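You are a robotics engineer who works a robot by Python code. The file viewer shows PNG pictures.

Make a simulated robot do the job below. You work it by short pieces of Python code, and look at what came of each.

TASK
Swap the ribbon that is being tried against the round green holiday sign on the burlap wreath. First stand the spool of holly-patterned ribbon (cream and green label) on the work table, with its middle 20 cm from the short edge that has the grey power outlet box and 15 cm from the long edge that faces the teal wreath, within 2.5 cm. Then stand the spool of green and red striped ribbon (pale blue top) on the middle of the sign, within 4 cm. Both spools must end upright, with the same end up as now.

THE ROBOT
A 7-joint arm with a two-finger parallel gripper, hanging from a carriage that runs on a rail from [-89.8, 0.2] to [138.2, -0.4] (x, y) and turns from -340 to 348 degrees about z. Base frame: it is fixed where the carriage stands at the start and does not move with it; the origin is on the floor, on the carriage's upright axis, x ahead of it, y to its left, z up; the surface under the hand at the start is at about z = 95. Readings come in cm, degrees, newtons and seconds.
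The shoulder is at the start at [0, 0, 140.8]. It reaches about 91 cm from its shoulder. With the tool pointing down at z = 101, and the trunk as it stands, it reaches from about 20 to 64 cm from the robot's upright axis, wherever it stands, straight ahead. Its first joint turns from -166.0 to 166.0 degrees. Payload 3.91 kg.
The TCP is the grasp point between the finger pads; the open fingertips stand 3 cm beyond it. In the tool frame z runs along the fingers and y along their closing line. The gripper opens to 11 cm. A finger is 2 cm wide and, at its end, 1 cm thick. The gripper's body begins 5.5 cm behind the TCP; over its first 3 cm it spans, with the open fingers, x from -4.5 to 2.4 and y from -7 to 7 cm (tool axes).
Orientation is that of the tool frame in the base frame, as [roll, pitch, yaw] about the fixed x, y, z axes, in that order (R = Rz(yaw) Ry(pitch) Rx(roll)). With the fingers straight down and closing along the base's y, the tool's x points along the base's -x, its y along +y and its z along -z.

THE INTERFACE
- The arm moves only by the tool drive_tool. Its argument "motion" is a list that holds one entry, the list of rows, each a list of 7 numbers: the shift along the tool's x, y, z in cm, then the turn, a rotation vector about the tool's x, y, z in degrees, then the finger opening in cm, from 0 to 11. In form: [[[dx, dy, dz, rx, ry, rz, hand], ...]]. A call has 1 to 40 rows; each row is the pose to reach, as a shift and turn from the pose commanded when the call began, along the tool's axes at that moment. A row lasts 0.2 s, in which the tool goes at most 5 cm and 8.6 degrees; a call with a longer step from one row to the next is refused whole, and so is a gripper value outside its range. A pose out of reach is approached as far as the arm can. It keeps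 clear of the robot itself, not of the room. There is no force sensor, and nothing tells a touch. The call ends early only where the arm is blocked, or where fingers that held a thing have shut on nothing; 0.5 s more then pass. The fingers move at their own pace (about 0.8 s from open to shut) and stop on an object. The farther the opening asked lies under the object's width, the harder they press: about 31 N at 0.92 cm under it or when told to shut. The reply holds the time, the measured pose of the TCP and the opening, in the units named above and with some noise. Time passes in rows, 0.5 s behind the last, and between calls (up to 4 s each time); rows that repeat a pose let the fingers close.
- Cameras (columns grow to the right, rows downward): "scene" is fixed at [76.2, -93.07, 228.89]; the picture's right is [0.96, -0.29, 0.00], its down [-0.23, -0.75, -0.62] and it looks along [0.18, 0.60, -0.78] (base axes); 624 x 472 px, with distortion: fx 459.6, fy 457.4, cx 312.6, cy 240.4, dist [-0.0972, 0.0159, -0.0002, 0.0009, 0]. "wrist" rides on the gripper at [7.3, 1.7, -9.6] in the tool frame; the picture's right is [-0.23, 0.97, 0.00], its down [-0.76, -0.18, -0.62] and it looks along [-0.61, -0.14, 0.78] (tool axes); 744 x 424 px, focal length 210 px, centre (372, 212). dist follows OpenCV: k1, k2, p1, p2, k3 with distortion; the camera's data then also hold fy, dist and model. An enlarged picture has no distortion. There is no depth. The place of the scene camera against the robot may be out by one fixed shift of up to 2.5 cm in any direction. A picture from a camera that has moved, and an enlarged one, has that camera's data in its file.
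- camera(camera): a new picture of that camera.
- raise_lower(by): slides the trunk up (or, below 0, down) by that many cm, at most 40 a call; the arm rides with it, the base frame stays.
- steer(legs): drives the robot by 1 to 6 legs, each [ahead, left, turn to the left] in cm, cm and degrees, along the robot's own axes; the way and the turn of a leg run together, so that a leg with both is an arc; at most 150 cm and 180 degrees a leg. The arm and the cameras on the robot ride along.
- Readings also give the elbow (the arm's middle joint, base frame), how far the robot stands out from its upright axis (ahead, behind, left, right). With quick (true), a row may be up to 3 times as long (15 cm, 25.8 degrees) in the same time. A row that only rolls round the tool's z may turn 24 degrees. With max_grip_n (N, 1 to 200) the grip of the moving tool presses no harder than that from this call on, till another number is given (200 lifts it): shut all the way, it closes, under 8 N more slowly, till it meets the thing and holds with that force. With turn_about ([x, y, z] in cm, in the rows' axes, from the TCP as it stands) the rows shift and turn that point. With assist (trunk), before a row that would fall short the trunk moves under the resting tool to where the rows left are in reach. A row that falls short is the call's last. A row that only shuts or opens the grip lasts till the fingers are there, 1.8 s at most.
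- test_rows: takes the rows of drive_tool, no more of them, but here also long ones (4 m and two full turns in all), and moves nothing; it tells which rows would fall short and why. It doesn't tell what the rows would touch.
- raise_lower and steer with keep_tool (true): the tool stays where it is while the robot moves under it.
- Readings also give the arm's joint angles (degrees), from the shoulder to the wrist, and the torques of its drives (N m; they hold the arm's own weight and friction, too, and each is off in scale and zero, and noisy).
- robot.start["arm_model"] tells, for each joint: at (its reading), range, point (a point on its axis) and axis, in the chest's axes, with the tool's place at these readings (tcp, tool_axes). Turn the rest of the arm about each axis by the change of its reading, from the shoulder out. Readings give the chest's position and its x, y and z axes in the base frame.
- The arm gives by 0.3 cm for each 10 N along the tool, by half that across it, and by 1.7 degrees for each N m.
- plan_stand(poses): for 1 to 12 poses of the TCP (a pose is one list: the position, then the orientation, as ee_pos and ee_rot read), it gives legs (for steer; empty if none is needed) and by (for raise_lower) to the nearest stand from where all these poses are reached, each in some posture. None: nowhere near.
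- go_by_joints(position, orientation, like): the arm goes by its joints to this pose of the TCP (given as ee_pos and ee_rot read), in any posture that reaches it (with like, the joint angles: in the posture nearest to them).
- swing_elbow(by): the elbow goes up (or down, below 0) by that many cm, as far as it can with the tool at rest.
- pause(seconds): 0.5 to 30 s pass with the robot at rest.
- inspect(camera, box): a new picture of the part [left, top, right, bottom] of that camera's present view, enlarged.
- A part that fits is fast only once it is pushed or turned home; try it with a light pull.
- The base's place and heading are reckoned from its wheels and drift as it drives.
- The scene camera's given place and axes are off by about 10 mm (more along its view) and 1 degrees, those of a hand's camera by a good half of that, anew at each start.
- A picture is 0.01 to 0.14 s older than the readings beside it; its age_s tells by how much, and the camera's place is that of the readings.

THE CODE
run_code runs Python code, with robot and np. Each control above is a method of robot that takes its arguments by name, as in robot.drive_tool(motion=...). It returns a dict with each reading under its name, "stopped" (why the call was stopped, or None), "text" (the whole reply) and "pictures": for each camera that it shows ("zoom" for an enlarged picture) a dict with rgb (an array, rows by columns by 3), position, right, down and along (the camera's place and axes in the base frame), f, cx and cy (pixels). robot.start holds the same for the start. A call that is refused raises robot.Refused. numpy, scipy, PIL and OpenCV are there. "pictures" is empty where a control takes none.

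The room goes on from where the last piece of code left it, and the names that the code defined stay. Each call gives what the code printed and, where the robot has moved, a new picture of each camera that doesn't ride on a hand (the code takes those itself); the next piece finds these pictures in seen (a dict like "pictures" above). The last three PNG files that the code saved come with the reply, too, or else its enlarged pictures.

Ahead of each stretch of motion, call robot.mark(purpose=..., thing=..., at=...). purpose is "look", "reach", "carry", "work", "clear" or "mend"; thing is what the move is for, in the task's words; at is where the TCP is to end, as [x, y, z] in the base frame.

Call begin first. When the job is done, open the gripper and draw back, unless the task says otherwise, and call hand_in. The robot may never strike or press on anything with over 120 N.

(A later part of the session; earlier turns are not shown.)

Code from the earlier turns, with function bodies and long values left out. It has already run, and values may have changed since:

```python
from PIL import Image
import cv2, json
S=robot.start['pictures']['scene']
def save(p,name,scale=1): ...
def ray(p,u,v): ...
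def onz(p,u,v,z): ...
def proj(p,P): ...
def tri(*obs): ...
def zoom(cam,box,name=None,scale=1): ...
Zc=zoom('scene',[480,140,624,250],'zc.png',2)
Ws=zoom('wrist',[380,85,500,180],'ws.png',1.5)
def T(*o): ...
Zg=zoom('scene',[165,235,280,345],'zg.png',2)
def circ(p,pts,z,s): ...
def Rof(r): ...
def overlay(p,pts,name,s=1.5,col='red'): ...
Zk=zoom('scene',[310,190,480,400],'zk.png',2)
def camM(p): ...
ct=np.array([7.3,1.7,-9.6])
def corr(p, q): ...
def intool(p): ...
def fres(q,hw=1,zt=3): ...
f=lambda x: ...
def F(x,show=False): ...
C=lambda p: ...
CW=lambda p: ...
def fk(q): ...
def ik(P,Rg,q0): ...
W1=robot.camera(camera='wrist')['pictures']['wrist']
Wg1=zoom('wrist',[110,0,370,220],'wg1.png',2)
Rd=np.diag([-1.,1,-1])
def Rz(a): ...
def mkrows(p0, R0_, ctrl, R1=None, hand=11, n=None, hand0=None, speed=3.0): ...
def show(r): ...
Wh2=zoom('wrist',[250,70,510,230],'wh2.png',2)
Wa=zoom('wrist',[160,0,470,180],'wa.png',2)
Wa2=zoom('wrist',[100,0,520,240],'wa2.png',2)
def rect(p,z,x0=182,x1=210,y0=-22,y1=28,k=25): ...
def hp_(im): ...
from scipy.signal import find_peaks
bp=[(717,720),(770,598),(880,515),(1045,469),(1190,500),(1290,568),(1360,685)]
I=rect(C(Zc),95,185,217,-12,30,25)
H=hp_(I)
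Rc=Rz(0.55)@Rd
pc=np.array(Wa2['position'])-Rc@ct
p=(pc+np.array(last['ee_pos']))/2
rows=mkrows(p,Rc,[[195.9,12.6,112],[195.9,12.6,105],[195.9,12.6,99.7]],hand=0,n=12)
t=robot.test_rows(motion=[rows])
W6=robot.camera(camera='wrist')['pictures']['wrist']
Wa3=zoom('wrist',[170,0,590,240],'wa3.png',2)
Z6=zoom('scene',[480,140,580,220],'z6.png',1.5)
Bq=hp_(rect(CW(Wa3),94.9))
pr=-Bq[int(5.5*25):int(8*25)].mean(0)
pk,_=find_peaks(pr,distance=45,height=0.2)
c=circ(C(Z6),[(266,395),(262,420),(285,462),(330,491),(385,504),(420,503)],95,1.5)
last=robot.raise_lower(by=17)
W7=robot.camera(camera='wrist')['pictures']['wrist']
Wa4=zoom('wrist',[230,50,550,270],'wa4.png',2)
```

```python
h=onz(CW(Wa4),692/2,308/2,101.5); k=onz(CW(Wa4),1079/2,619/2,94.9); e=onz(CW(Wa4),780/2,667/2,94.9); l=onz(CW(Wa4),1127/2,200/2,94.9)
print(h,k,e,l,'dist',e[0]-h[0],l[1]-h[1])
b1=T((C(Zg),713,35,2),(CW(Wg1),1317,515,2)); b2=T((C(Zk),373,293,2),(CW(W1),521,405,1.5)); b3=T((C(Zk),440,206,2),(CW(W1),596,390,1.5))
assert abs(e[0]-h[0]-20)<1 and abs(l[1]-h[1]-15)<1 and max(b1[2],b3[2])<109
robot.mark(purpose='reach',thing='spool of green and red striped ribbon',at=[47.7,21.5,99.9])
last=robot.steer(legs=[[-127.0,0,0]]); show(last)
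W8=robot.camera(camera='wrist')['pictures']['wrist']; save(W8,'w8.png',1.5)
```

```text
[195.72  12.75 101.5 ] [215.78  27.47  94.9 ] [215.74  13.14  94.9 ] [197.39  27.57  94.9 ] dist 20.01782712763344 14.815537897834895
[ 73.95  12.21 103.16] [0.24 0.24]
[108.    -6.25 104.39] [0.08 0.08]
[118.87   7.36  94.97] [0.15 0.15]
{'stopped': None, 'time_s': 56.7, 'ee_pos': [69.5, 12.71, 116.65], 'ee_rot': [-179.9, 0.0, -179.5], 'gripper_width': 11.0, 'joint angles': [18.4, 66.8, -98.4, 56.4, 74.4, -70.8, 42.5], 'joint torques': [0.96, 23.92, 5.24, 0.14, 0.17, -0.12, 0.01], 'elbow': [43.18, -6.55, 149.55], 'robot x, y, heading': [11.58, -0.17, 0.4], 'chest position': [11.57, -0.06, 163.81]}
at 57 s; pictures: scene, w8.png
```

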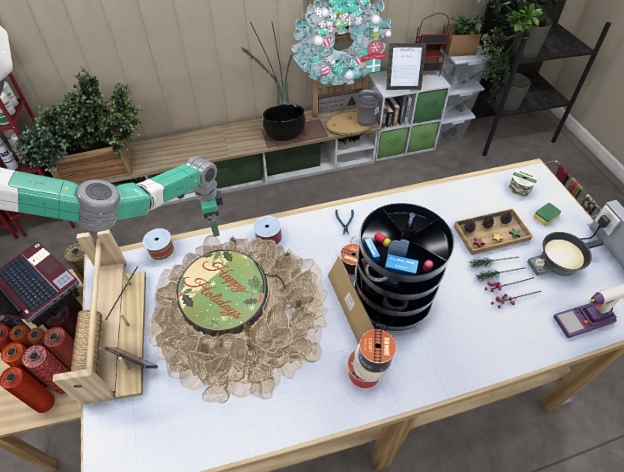

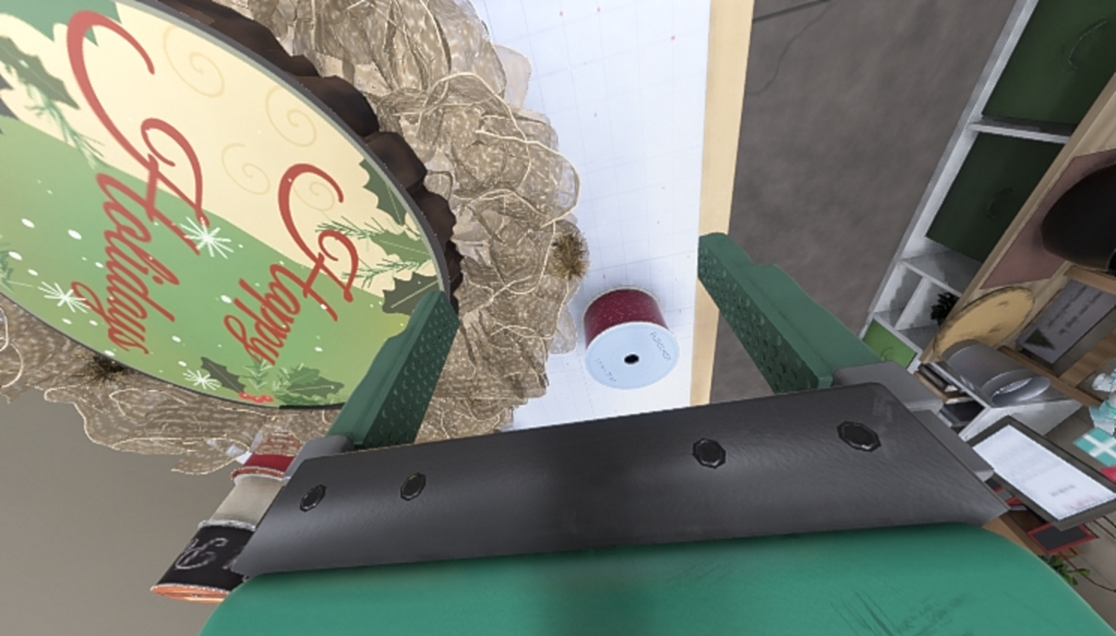

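```python
d1=onz(CW(W8),631/1.5,359/1.5,101.55)-np.array([87.72,16.11,101.55]); d2=onz(CW(W8),208/1.5,237/1.5,107.75)-onz(CW(Wg1),769/2,460/2,107.75); d3=onz(CW(W8),562/1.5,14/1.5,94.9)-np.array([59.55,17.4,94.9])
print(d1,d2,d3)
d=(d1+d2+d3)/3; assert np.abs(d).max()<2
sx,sy=47.65+d[0],21.53+d[1]
robot.mark(purpose='reach',thing='spool of green and red striped ribbon',at=[float(sx),float(sy),99.9])
Rc=Rz(0.45)@Rd
p=(np.array(W8['position'])-Rc@ct+np.array(last['ee_pos']))/2
rows=mkrows(p,Rc,[[sx+3,sy-1,116.5],[sx,sy,114],[sx,sy,107.0]],hand=11,n=13)
t=robot.test_rows(motion=[rows]); print(t['text']); assert 'every row' in t['text']
last=robot.drive_tool(motion=[rows]); show(last)
W9=robot.camera(camera='wrist')['pictures']['wrist']; save(W9,'w9.png',1.5)
Ws2=zoom('wrist',[250,70,510,230],'ws2.png',2)
Z9=zoom('scene',[70,160,230,290],'z9.png',1.5)
```

```text
[0.13 0.08 0.  ] [0.07 0.04 0.  ] [-0.2  -2.49  0.  ]
every row is in reach
{'stopped': None, 'time_s': 59.7, 'ee_pos': [47.7, 20.78, 107.03], 'ee_rot': [-179.9, 0.0, -179.5], 'gripper_width': 11.0, 'joint angles': [26.1, 54.6, -115.1, 88.3, 52.4, -68.8, 77.6], 'joint torques': [1.24, 15.21, 5.32, 2.33, 0.08, -0.04, 0.02], 'elbow': [38.61, -9.11, 142.13], 'robot x, y, heading': [11.57, -0.18, 0.4], 'chest position': [11.56, -0.06, 163.81]}
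at 60 s; pictures: scene, w9.png, ws2.png, z9.png
```

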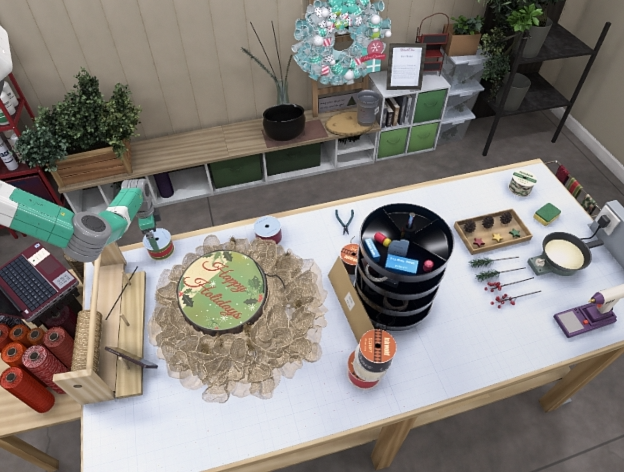

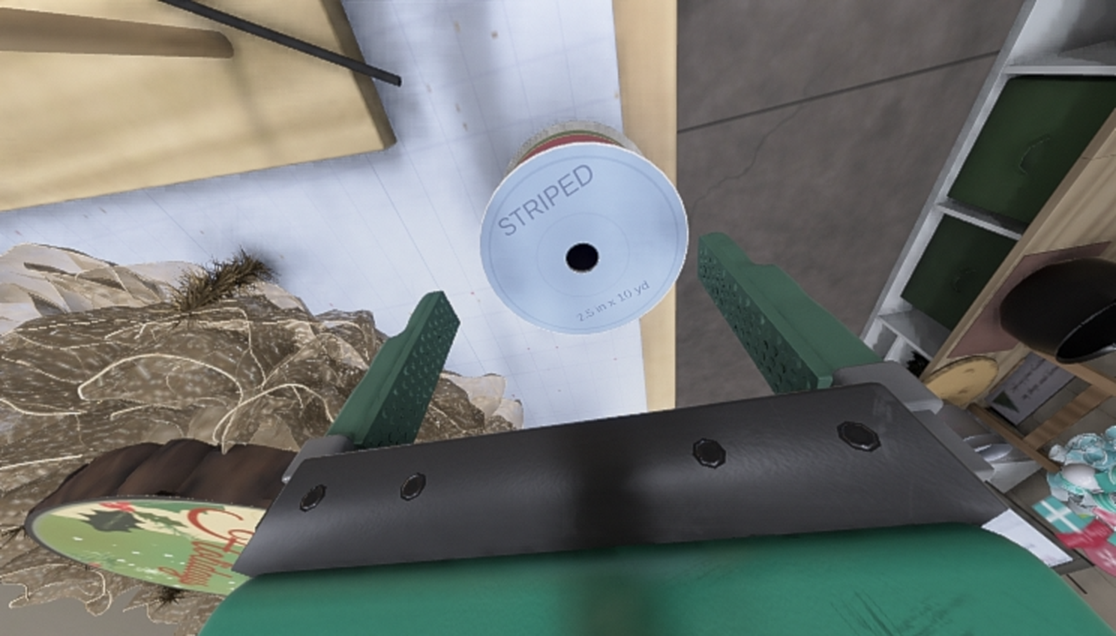

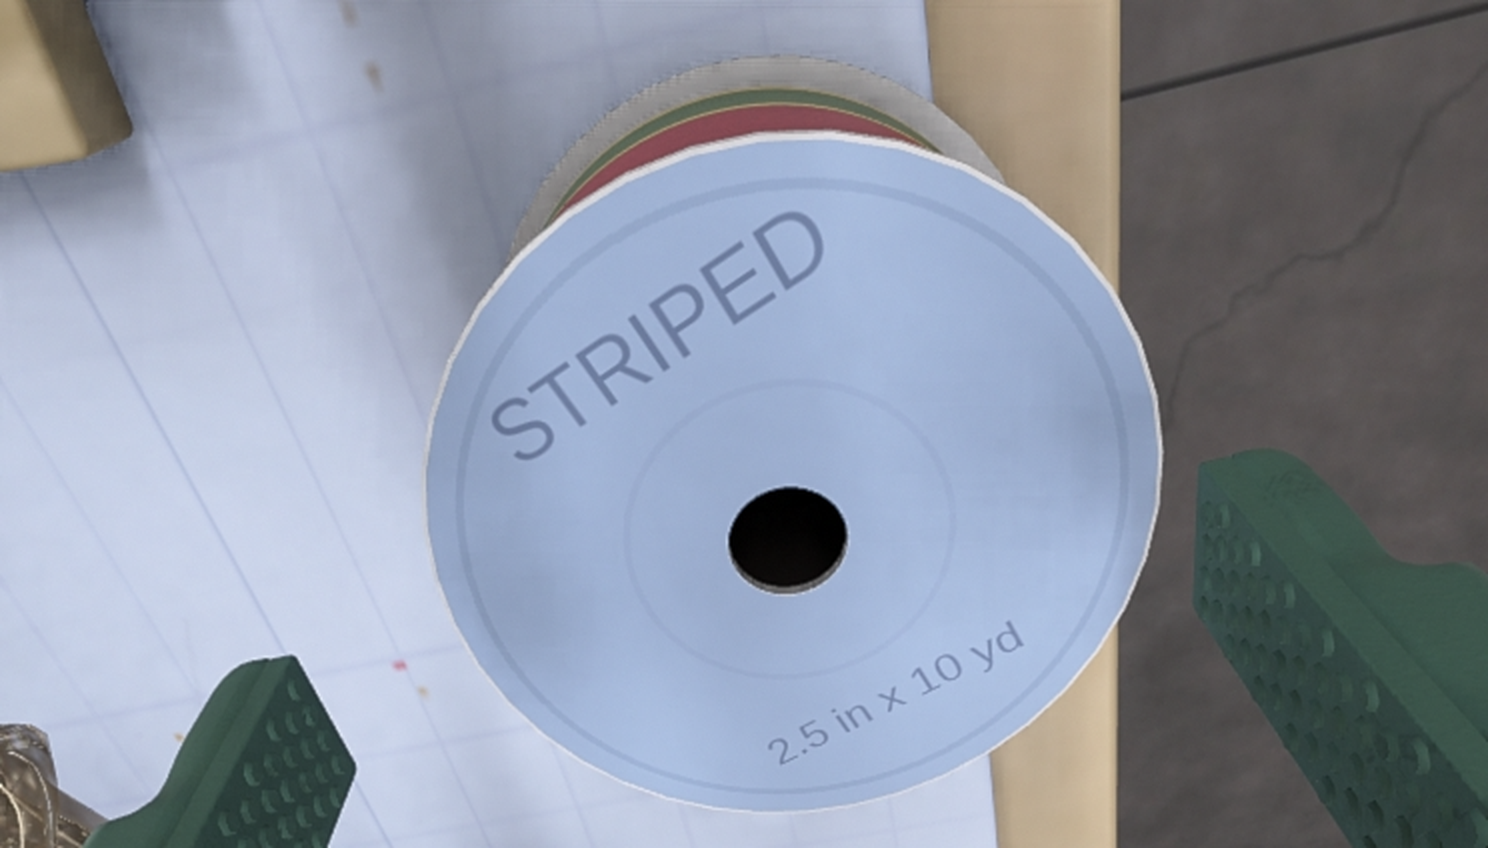

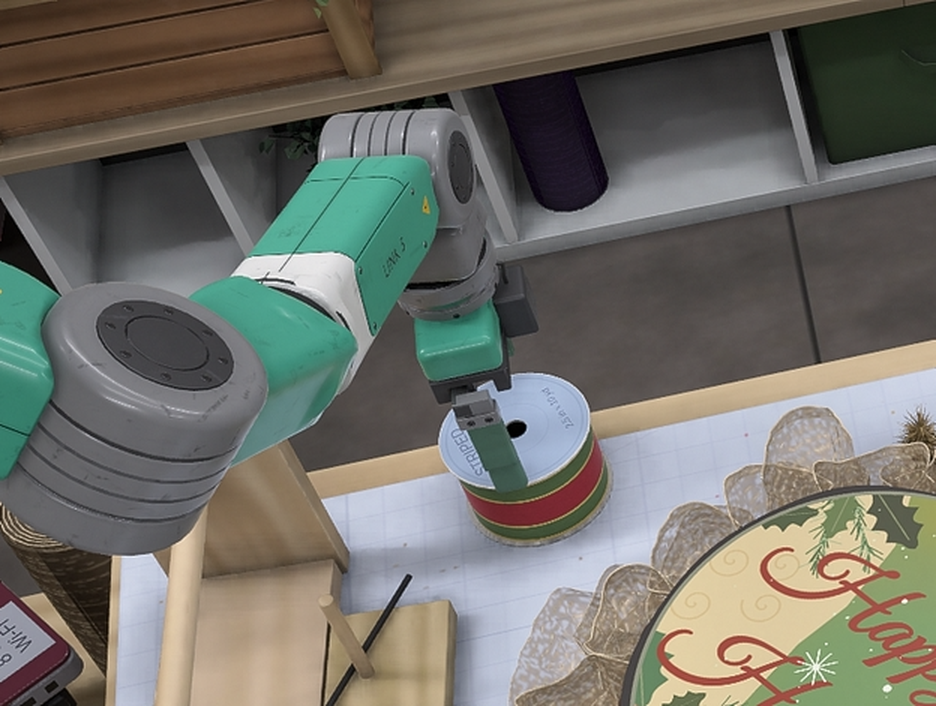

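```python
sp=[(426,490),(450,356),(545,232),(700,145),(820,135),(945,160),(1070,240),(1140,342),(1162,460),(1125,608),(1000,747),(780,814),(600,770),(480,665)]
for z in (5.1,5.4,5.7): print('tool',z,circ(CW(intool(Ws2)),sp,z,2),onz(CW(intool(Ws2)),788/2,541/2,z))
for z in (11.7,12.0,12.3): print('bot',z,circ(CW(intool(Ws2)),[(511,245),(560,160),(650,87),(780,56),(890,78),(995,168)],z,2))
print(Ws2['position'],T((CW(Ws2),788,541,2),(CW(Ws),563,357,1.5)))
```

```text
tool 5.1 (array([-0.04,  0.78]), np.float64(10.0), array([-0.03,  0.04,  0.01,  0.04, -0.01, -0.02, -0.02, -0.  , -0.01,
        0.  ,  0.02,  0.02, -0.02, -0.02])) [-0.02  0.77  5.1 ]
tool 5.4 (array([-0.2 ,  0.77]), np.float64(10.22), array([-0.03,  0.04,  0.01,  0.04, -0.01, -0.02, -0.02, -0.  , -0.01,
        0.  ,  0.02,  0.02, -0.02, -0.02])) [-0.18  0.75  5.4 ]
tool 5.7 (array([-0.35,  0.75]), np.float64(10.43), array([-0.03,  0.04,  0.01,  0.04, -0.01, -0.02, -0.02, -0.  , -0.01,
        0.  ,  0.03,  0.02, -0.02, -0.02])) [-0.33  0.74  5.7 ]
bot 11.7 (array([-0.02,  0.75]), np.float64(10.04), array([ 0.  , -0.  , -0.  , -0.01,  0.02, -0.01]))
bot 12.0 (array([-0.13,  0.74]), np.float64(10.18), array([ 0.  , -0.  , -0.  , -0.01,  0.02, -0.01]))
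bot 12.3 (array([-0.23,  0.74]), np.float64(10.33), array([ 0.  , -0.  , -0.  , -0.01,  0.02, -0.01]))
[ 47.79  21.59 101.53] [0.09 0.09]
[ 40.44  22.53 116.53] [ 47.79  21.59 101.53]
at 60 s; pictures: none, as the robot has not moved
```

```python
robot.mark(purpose='reach',thing='spool of green and red striped ribbon',at=[47.8,21.55,99.85])
rows=[[-0.06,0.35,0.25,0,0,0,11],[-0.12,0.69,0.8,0,0,0,11],[-0.14,0.76,1.7,0,0,0,11],[-0.14,0.76,3.1,0,0,0,11],[-0.14,0.76,4.9,0,0,0,11],[-0.14,0.76,6.4,0,0,0,11],[-0.14,0.76,7.1,0,0,0,11],[-0.14,0.76,7.1,0,0,0,0]]
last=robot.drive_tool(motion=[rows],max_grip_n=15); show(last); g2=last
W10=robot.camera(camera='wrist')['pictures']['wrist']; save(W10,'w10.png',1.5)
Ws3=zoom('wrist',[230,70,530,290],'ws3.png',2)
```

```text
{'stopped': None, 'time_s': 62.1, 'ee_pos': [47.84, 21.39, 99.89], 'ee_rot': [-179.9, -0.1, -179.5], 'gripper_width': 10.09, 'joint angles': [19.9, 48.7, -114.4, 73.2, 51.6, -60.8, 73.0], 'joint torques': [1.07, 15.13, 4.5, 1.92, -0.05, 0.0, 0.07], 'elbow': [37.1, -5.34, 139.3], 'robot x, y, heading': [11.56, -0.18, 0.4], 'chest position': [11.55, -0.07, 163.77]}
at 62 s; pictures: scene, w10.png, ws3.png
```

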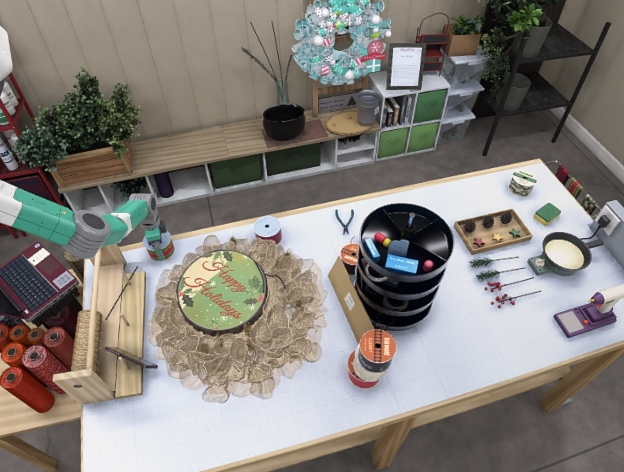

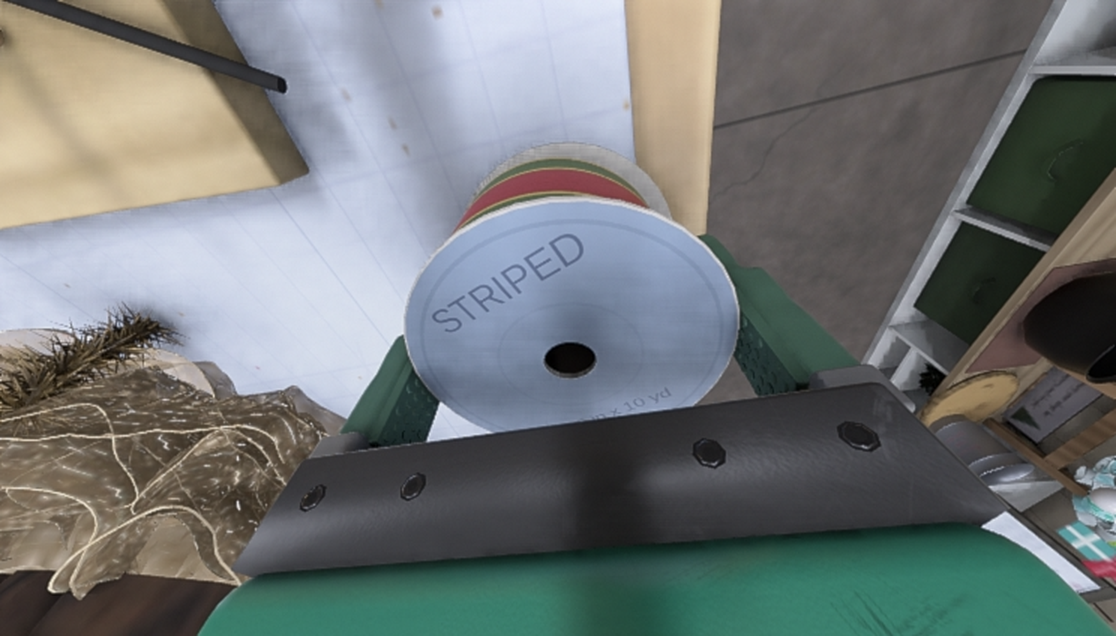

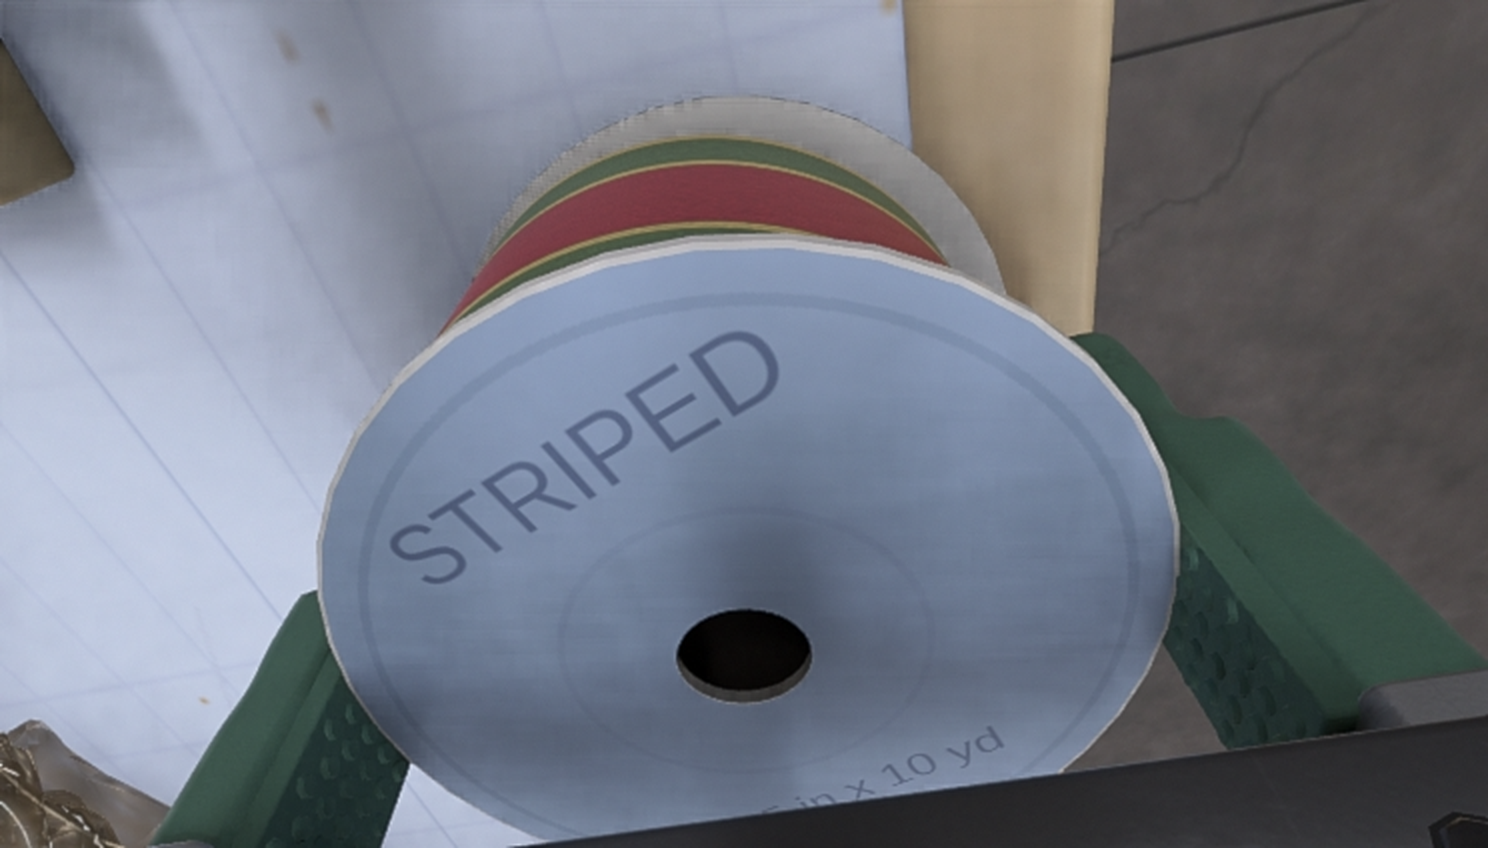

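```python
for z in (4.6,4.9): print('bot',z,circ(CW(intool(Ws3)),[(476,268),(530,182),(630,116),(735,96),(850,119),(950,188),(1003,285)],z,2))
for z in (-1.6,-1.9): print('top',z,onz(CW(intool(Ws3)),744/2,656/2,z))
gx,gy=67.7,-10.35
robot.mark(purpose='carry',thing='spool of green and red striped ribbon',at=[gx,gy,112.7])
Rc=Rz(0.5)@Rd
p=(np.array(W10['position'])-Rc@ct+np.array(last['ee_pos']))/2; print(p)
rows=mkrows(p,Rc,[[p[0],p[1],120],[p[0]+1,p[1]-1,126],[gx,gy,126],[gx,gy,115.5]],hand=0,n=22)
P=np.array([p+Rc@np.array(r_[:3]) for r_ in rows]); print(P, np.linalg.norm(np.diff(P,axis=0),axis=1).max())
t=robot.test_rows(motion=[rows]); print(t['text']); assert 'every row' in t['text']
assert all(q_[2]>115 for q_ in P if np.linalg.norm(q_[:2]-p[:2])>5)
last=robot.drive_tool(motion=[rows]); show(last)
W11=robot.camera(camera='wrist')['pictures']['wrist']; save(W11,'w11.png',2)
Ws4=zoom('wrist',[230,70,530,290],'ws4.png',2)
Z11=zoom('scene',[165,225,285,345],'z11.png',1.5)
```

```text
bot 4.6 (array([0.27, 0.  ]), np.float64(9.95), array([-0.01,  0.01,  0.01,  0.  , -0.02, -0.  ,  0.01]))
bot 4.9 (array([ 0.11, -0.03]), np.float64(10.18), array([-0.01,  0.01,  0.01,  0.  , -0.02, -0.  ,  0.01]))
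top -1.6 [-0.04 -0.04 -1.6 ]
top -1.9 [ 0.27  0.02 -1.9 ]
[47.84 21.36 99.93]
[[ 47.84  21.36 100.26]
 [ 47.84  21.36 101.24]
 [ 47.85  21.35 102.79]
 [ 47.89  21.3  104.85]
 [ 47.97  21.18 107.36]
 [ 48.18  20.88 110.22]
 [ 48.62  20.21 113.32]
 [ 49.46  18.92 116.41]
 [ 50.8   16.83 119.08]
 [ 52.53  14.1  121.02]
 [ 54.46  11.01 122.23]
 [ 56.47   7.8  122.88]
 [ 58.46   4.6  123.09]
 [ 60.39   1.49 122.94]
 [ 62.2   -1.42 122.49]
 [ 63.84  -4.08 121.76]
 [ 65.26  -6.39 120.77]
 [ 66.4   -8.24 119.54]
 [ 67.19  -9.53 118.14]
 [ 67.59 -10.17 116.79]
 [ 67.69 -10.34 115.84]
 [ 67.7  -10.35 115.5 ]] 3.842645928883357
every row is in reach
{'stopped': None, 'time_s': 66.9, 'ee_pos': [67.57, -10.29, 115.48], 'ee_rot': [-179.9, -0.1, -179.5], 'gripper_width': 10.09, 'joint angles': [44.5, 67.6, -104.0, 62.9, 75.2, -68.2, 24.0], 'joint torques': [1.55, 23.62, 5.55, 0.41, -0.04, -0.04, 0.08], 'elbow': [37.45, -19.83, 149.69], 'robot x, y, heading': [11.56, -0.18, 0.4], 'chest position': [11.56, -0.05, 163.95]}
at 67 s; pictures: scene, w11.png, ws4.png, z11.png
```

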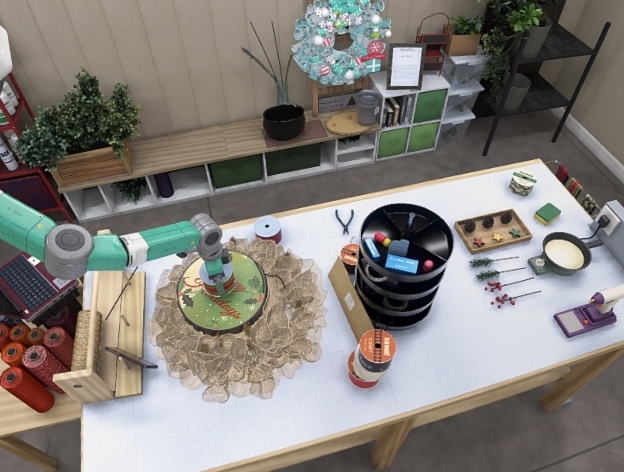

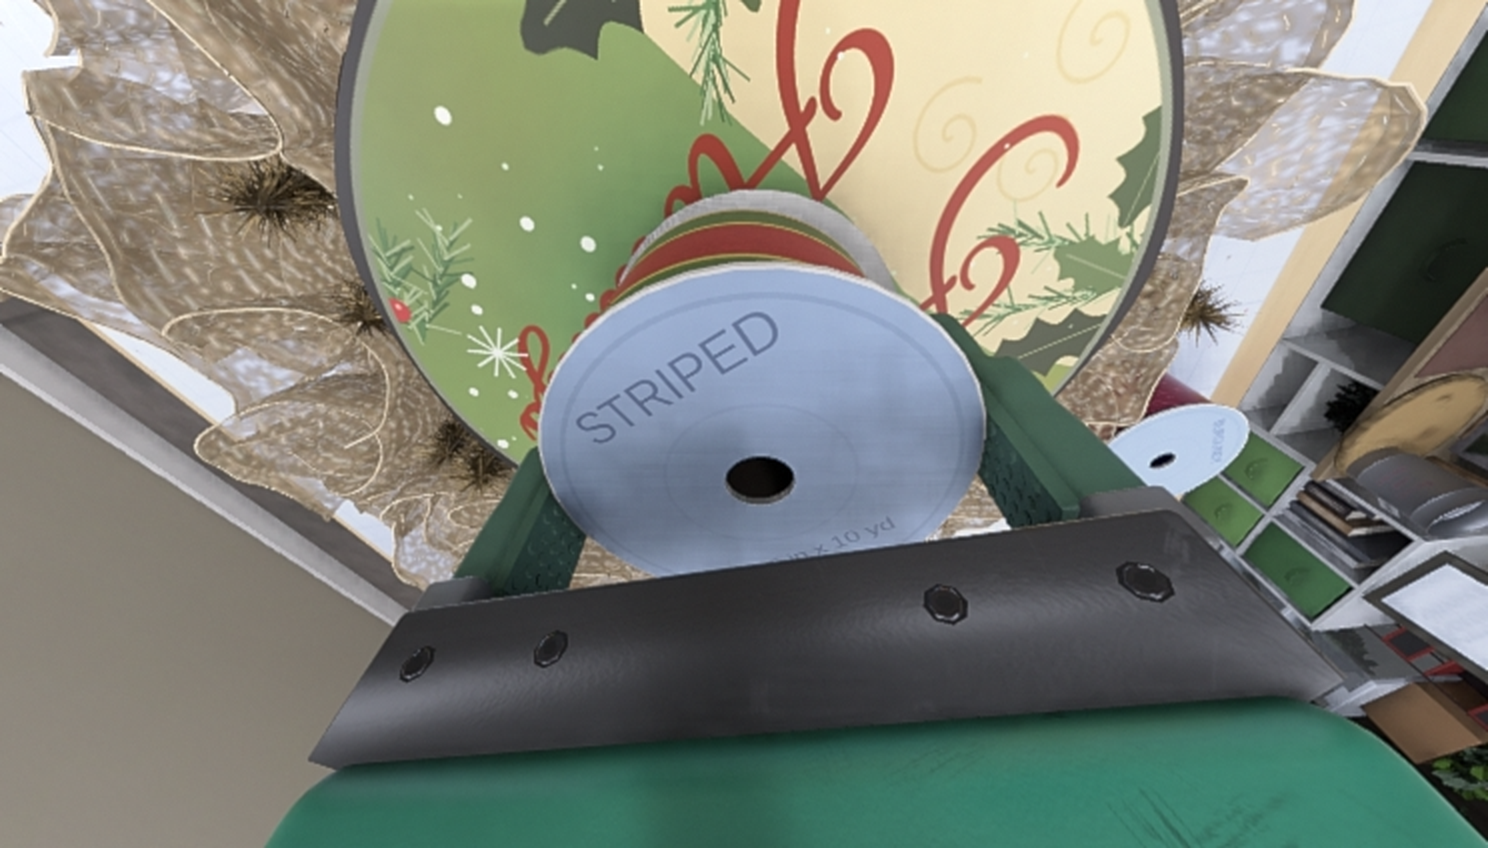

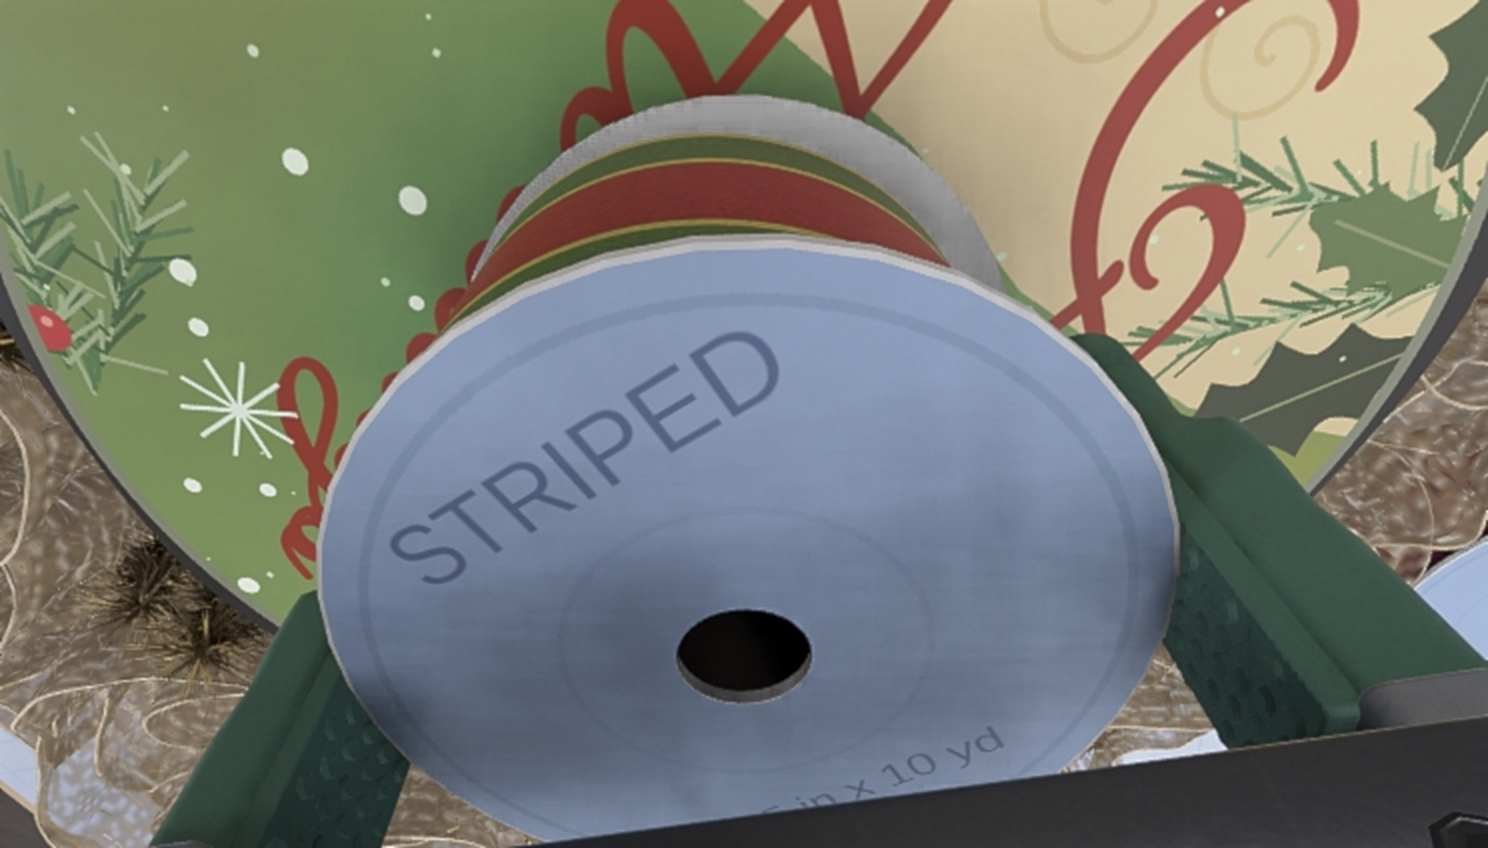

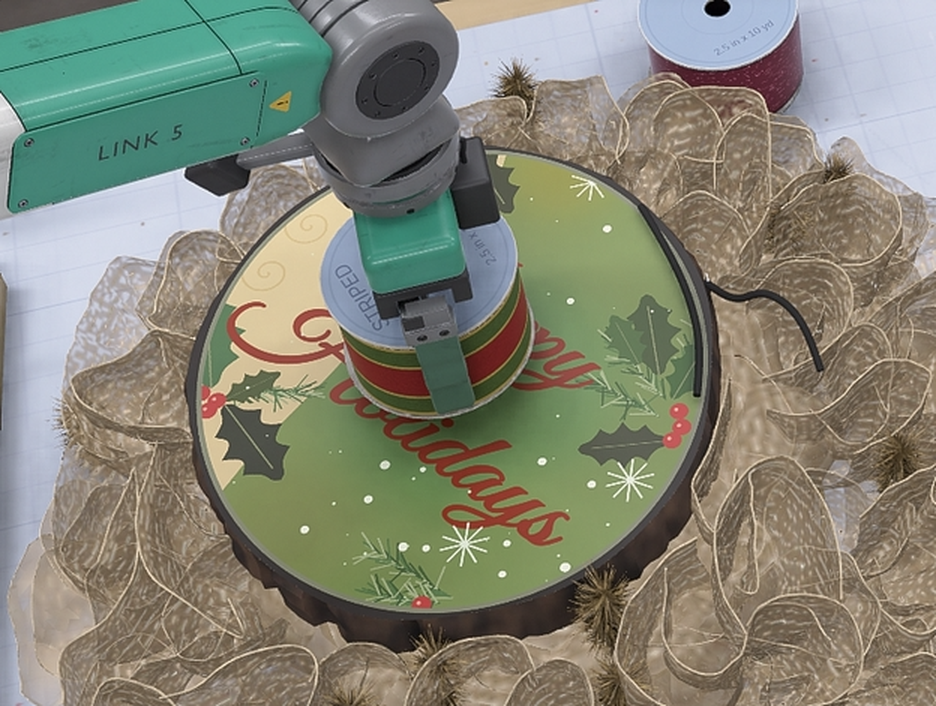

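```python
m=[((413,200),(568,455)),((295,161),(505,436)),((239,411),(507,570)),((1220,12),(917,362))]
X=np.array([T((CW(Ws4),*a,2),(CW(Wg1),*b,2)) for a,b in m])
T((CW(Ws4),1342,359,2),(CW(Wh2),1069,121,2))
p=(np.array(W11['position'])-Rc@ct+np.array(last['ee_pos']))/2; print(p)
zs=X[:,2].mean(); print(zs); assert 107.3<zs<108.2
dz=p[2]-(zs+4.9)
rows=mkrows(p,Rc,[p+[0.15,0,-dz]],hand=0,n=5)
last=robot.drive_tool(motion=[rows]); show(last)
Ws5=zoom('wrist',[230,70,530,290],'ws5.png',2)
Z12=zoom('scene',[165,225,285,345],'z12.png',2)
```

```text
[ 63.35 -15.66 107.84] [0.05 0.05]
[ 62.22 -17.53 107.81] [0.06 0.06]
[ 66.59 -21.31 108.13] [0.05 0.05]
[ 63.58  -1.   107.77] [0.06 0.06]
[ 70.91   2.62 107.75] [0.05 0.05]
[ 67.66 -10.29 115.44]
107.8881639705963
{'stopped': None, 'time_s': 68.2, 'ee_pos': [67.58, -10.25, 112.82], 'ee_rot': [-179.9, -0.1, -179.5], 'gripper_width': 10.09, 'joint angles': [42.4, 65.9, -105.1, 58.3, 75.9, -65.4, 22.3], 'joint torques': [0.99, 22.04, 5.11, -0.2, 0.01, -0.06, 0.05], 'elbow': [37.75, -18.72, 148.55], 'robot x, y, heading': [11.56, -0.18, 0.4], 'chest position': [11.57, -0.05, 163.91]}
at 68 s; pictures: scene, ws5.png, z12.png
```

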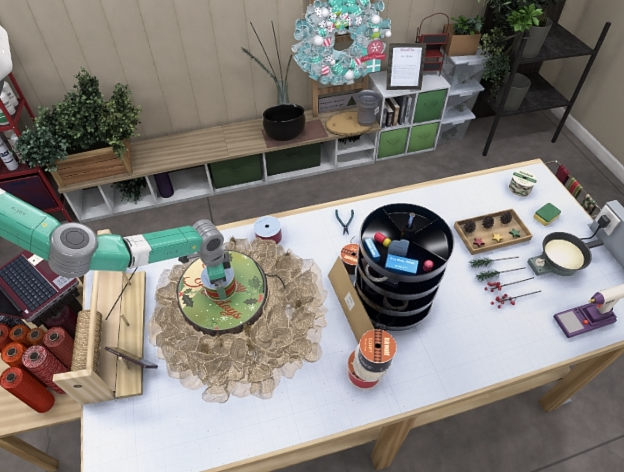

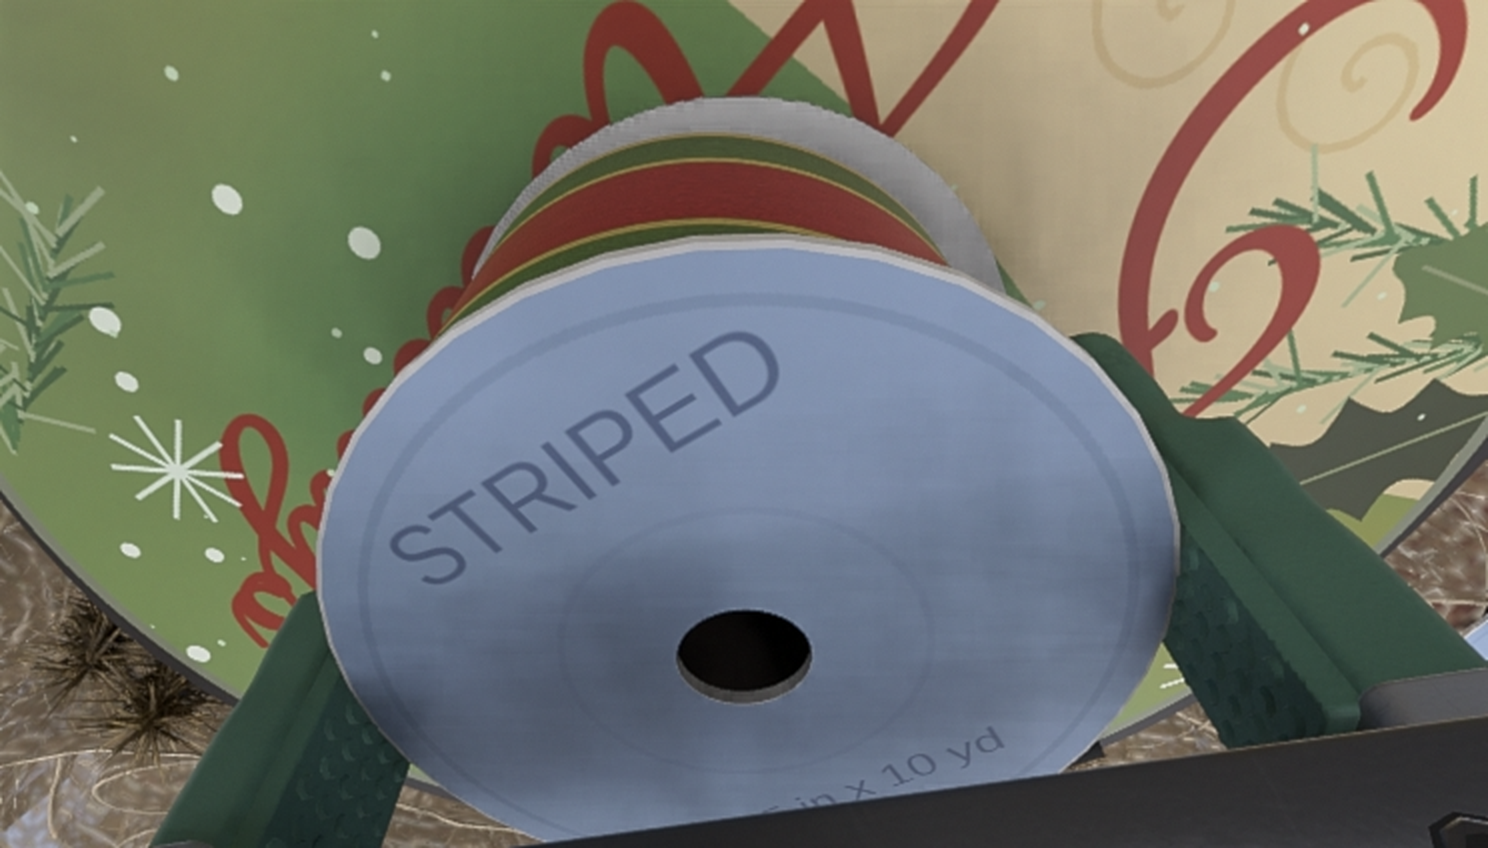

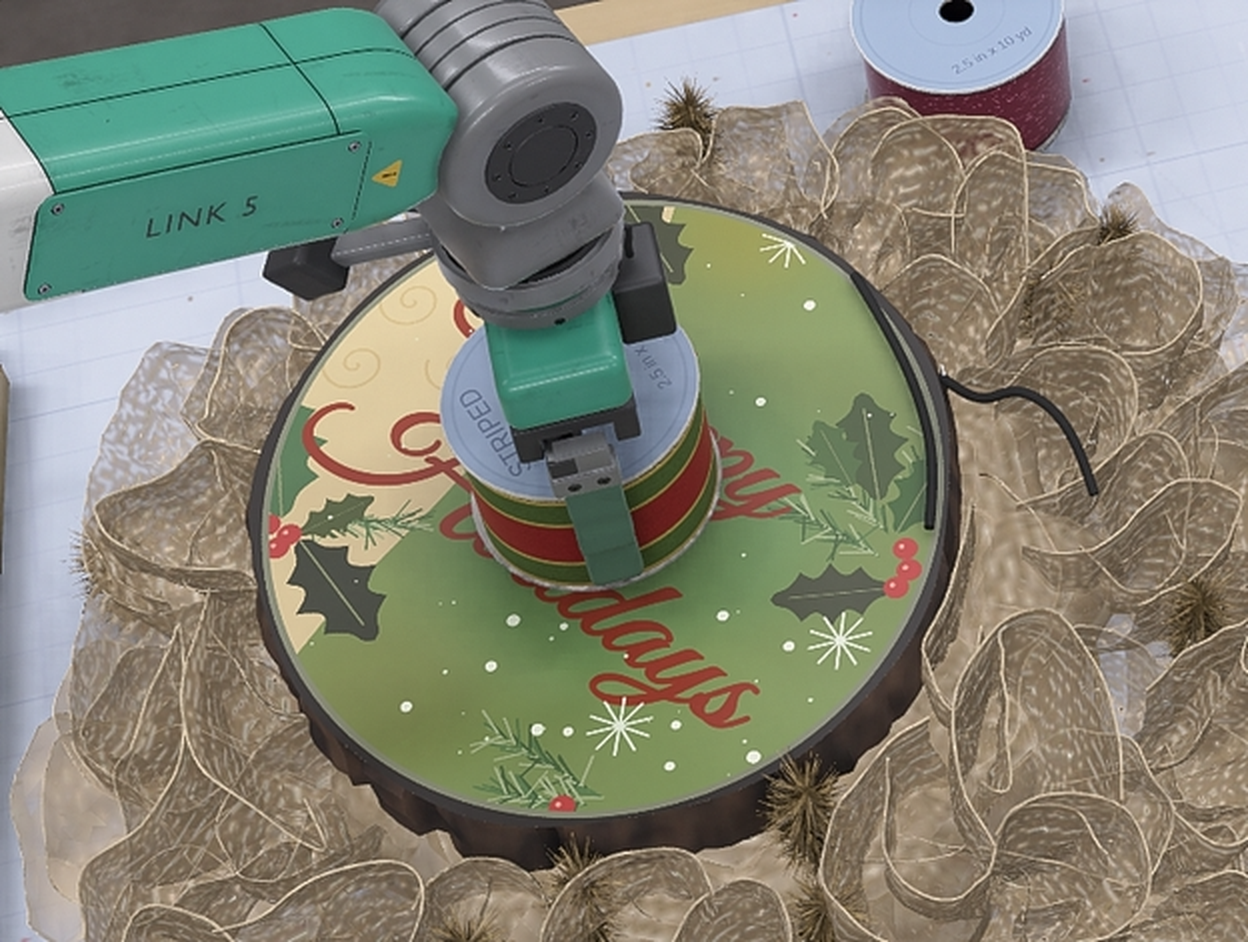

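```python
robot.mark(purpose='clear',thing='spool of green and red striped ribbon',at=[63.6,-10.3,131.8])
rows=[[0,0,0,0,0,0,11]]+[[x,0,-z,0,0,0,11] for x,z in [(0,0.6),(0,2.0),(0,4.2),(0,7.0),(0,10.0),(0.6,13.0),(1.8,15.7),(3.1,17.8),(4.0,19.0)]]
t=robot.test_rows(motion=[rows]); assert 'every row' in t['text']
last=robot.drive_tool(motion=[rows]); show(last)
W12=robot.camera(camera='wrist')['pictures']['wrist']
S2=robot.camera(camera='scene')['pictures']['scene']; save(S2,'s2.png',2)
Z13=zoom('scene',[165,225,285,345],'z13.png',2)
df=np.abs(cv2.GaussianBlur(S2['rgb'].astype(np.float32),(0,0),1)-cv2.GaussianBlur(S['rgb'].astype(np.float32),(0,0),1))
Image.fromarray(np.clip(df*4,0,255).astype(np.uint8)).resize((1248,944)).save('diff.png')
```

```text
{'stopped': None, 'time_s': 70.8, 'ee_pos': [63.6, -10.39, 131.85], 'ee_rot': [-179.8, 0.1, -179.5], 'gripper_width': 10.99, 'joint angles': [56.9, 82.6, -99.9, 91.4, 82.1, -80.4, 35.8], 'joint torques': [0.85, 20.76, 7.37, -0.49, 0.13, -0.14, 0.01], 'elbow': [33.76, -27.74, 158.82], 'robot x, y, heading': [11.57, -0.18, 0.4], 'chest position': [11.51, -0.01, 163.77]}
at 71 s; pictures: scene, s2.png, z13.png, diff.png
```

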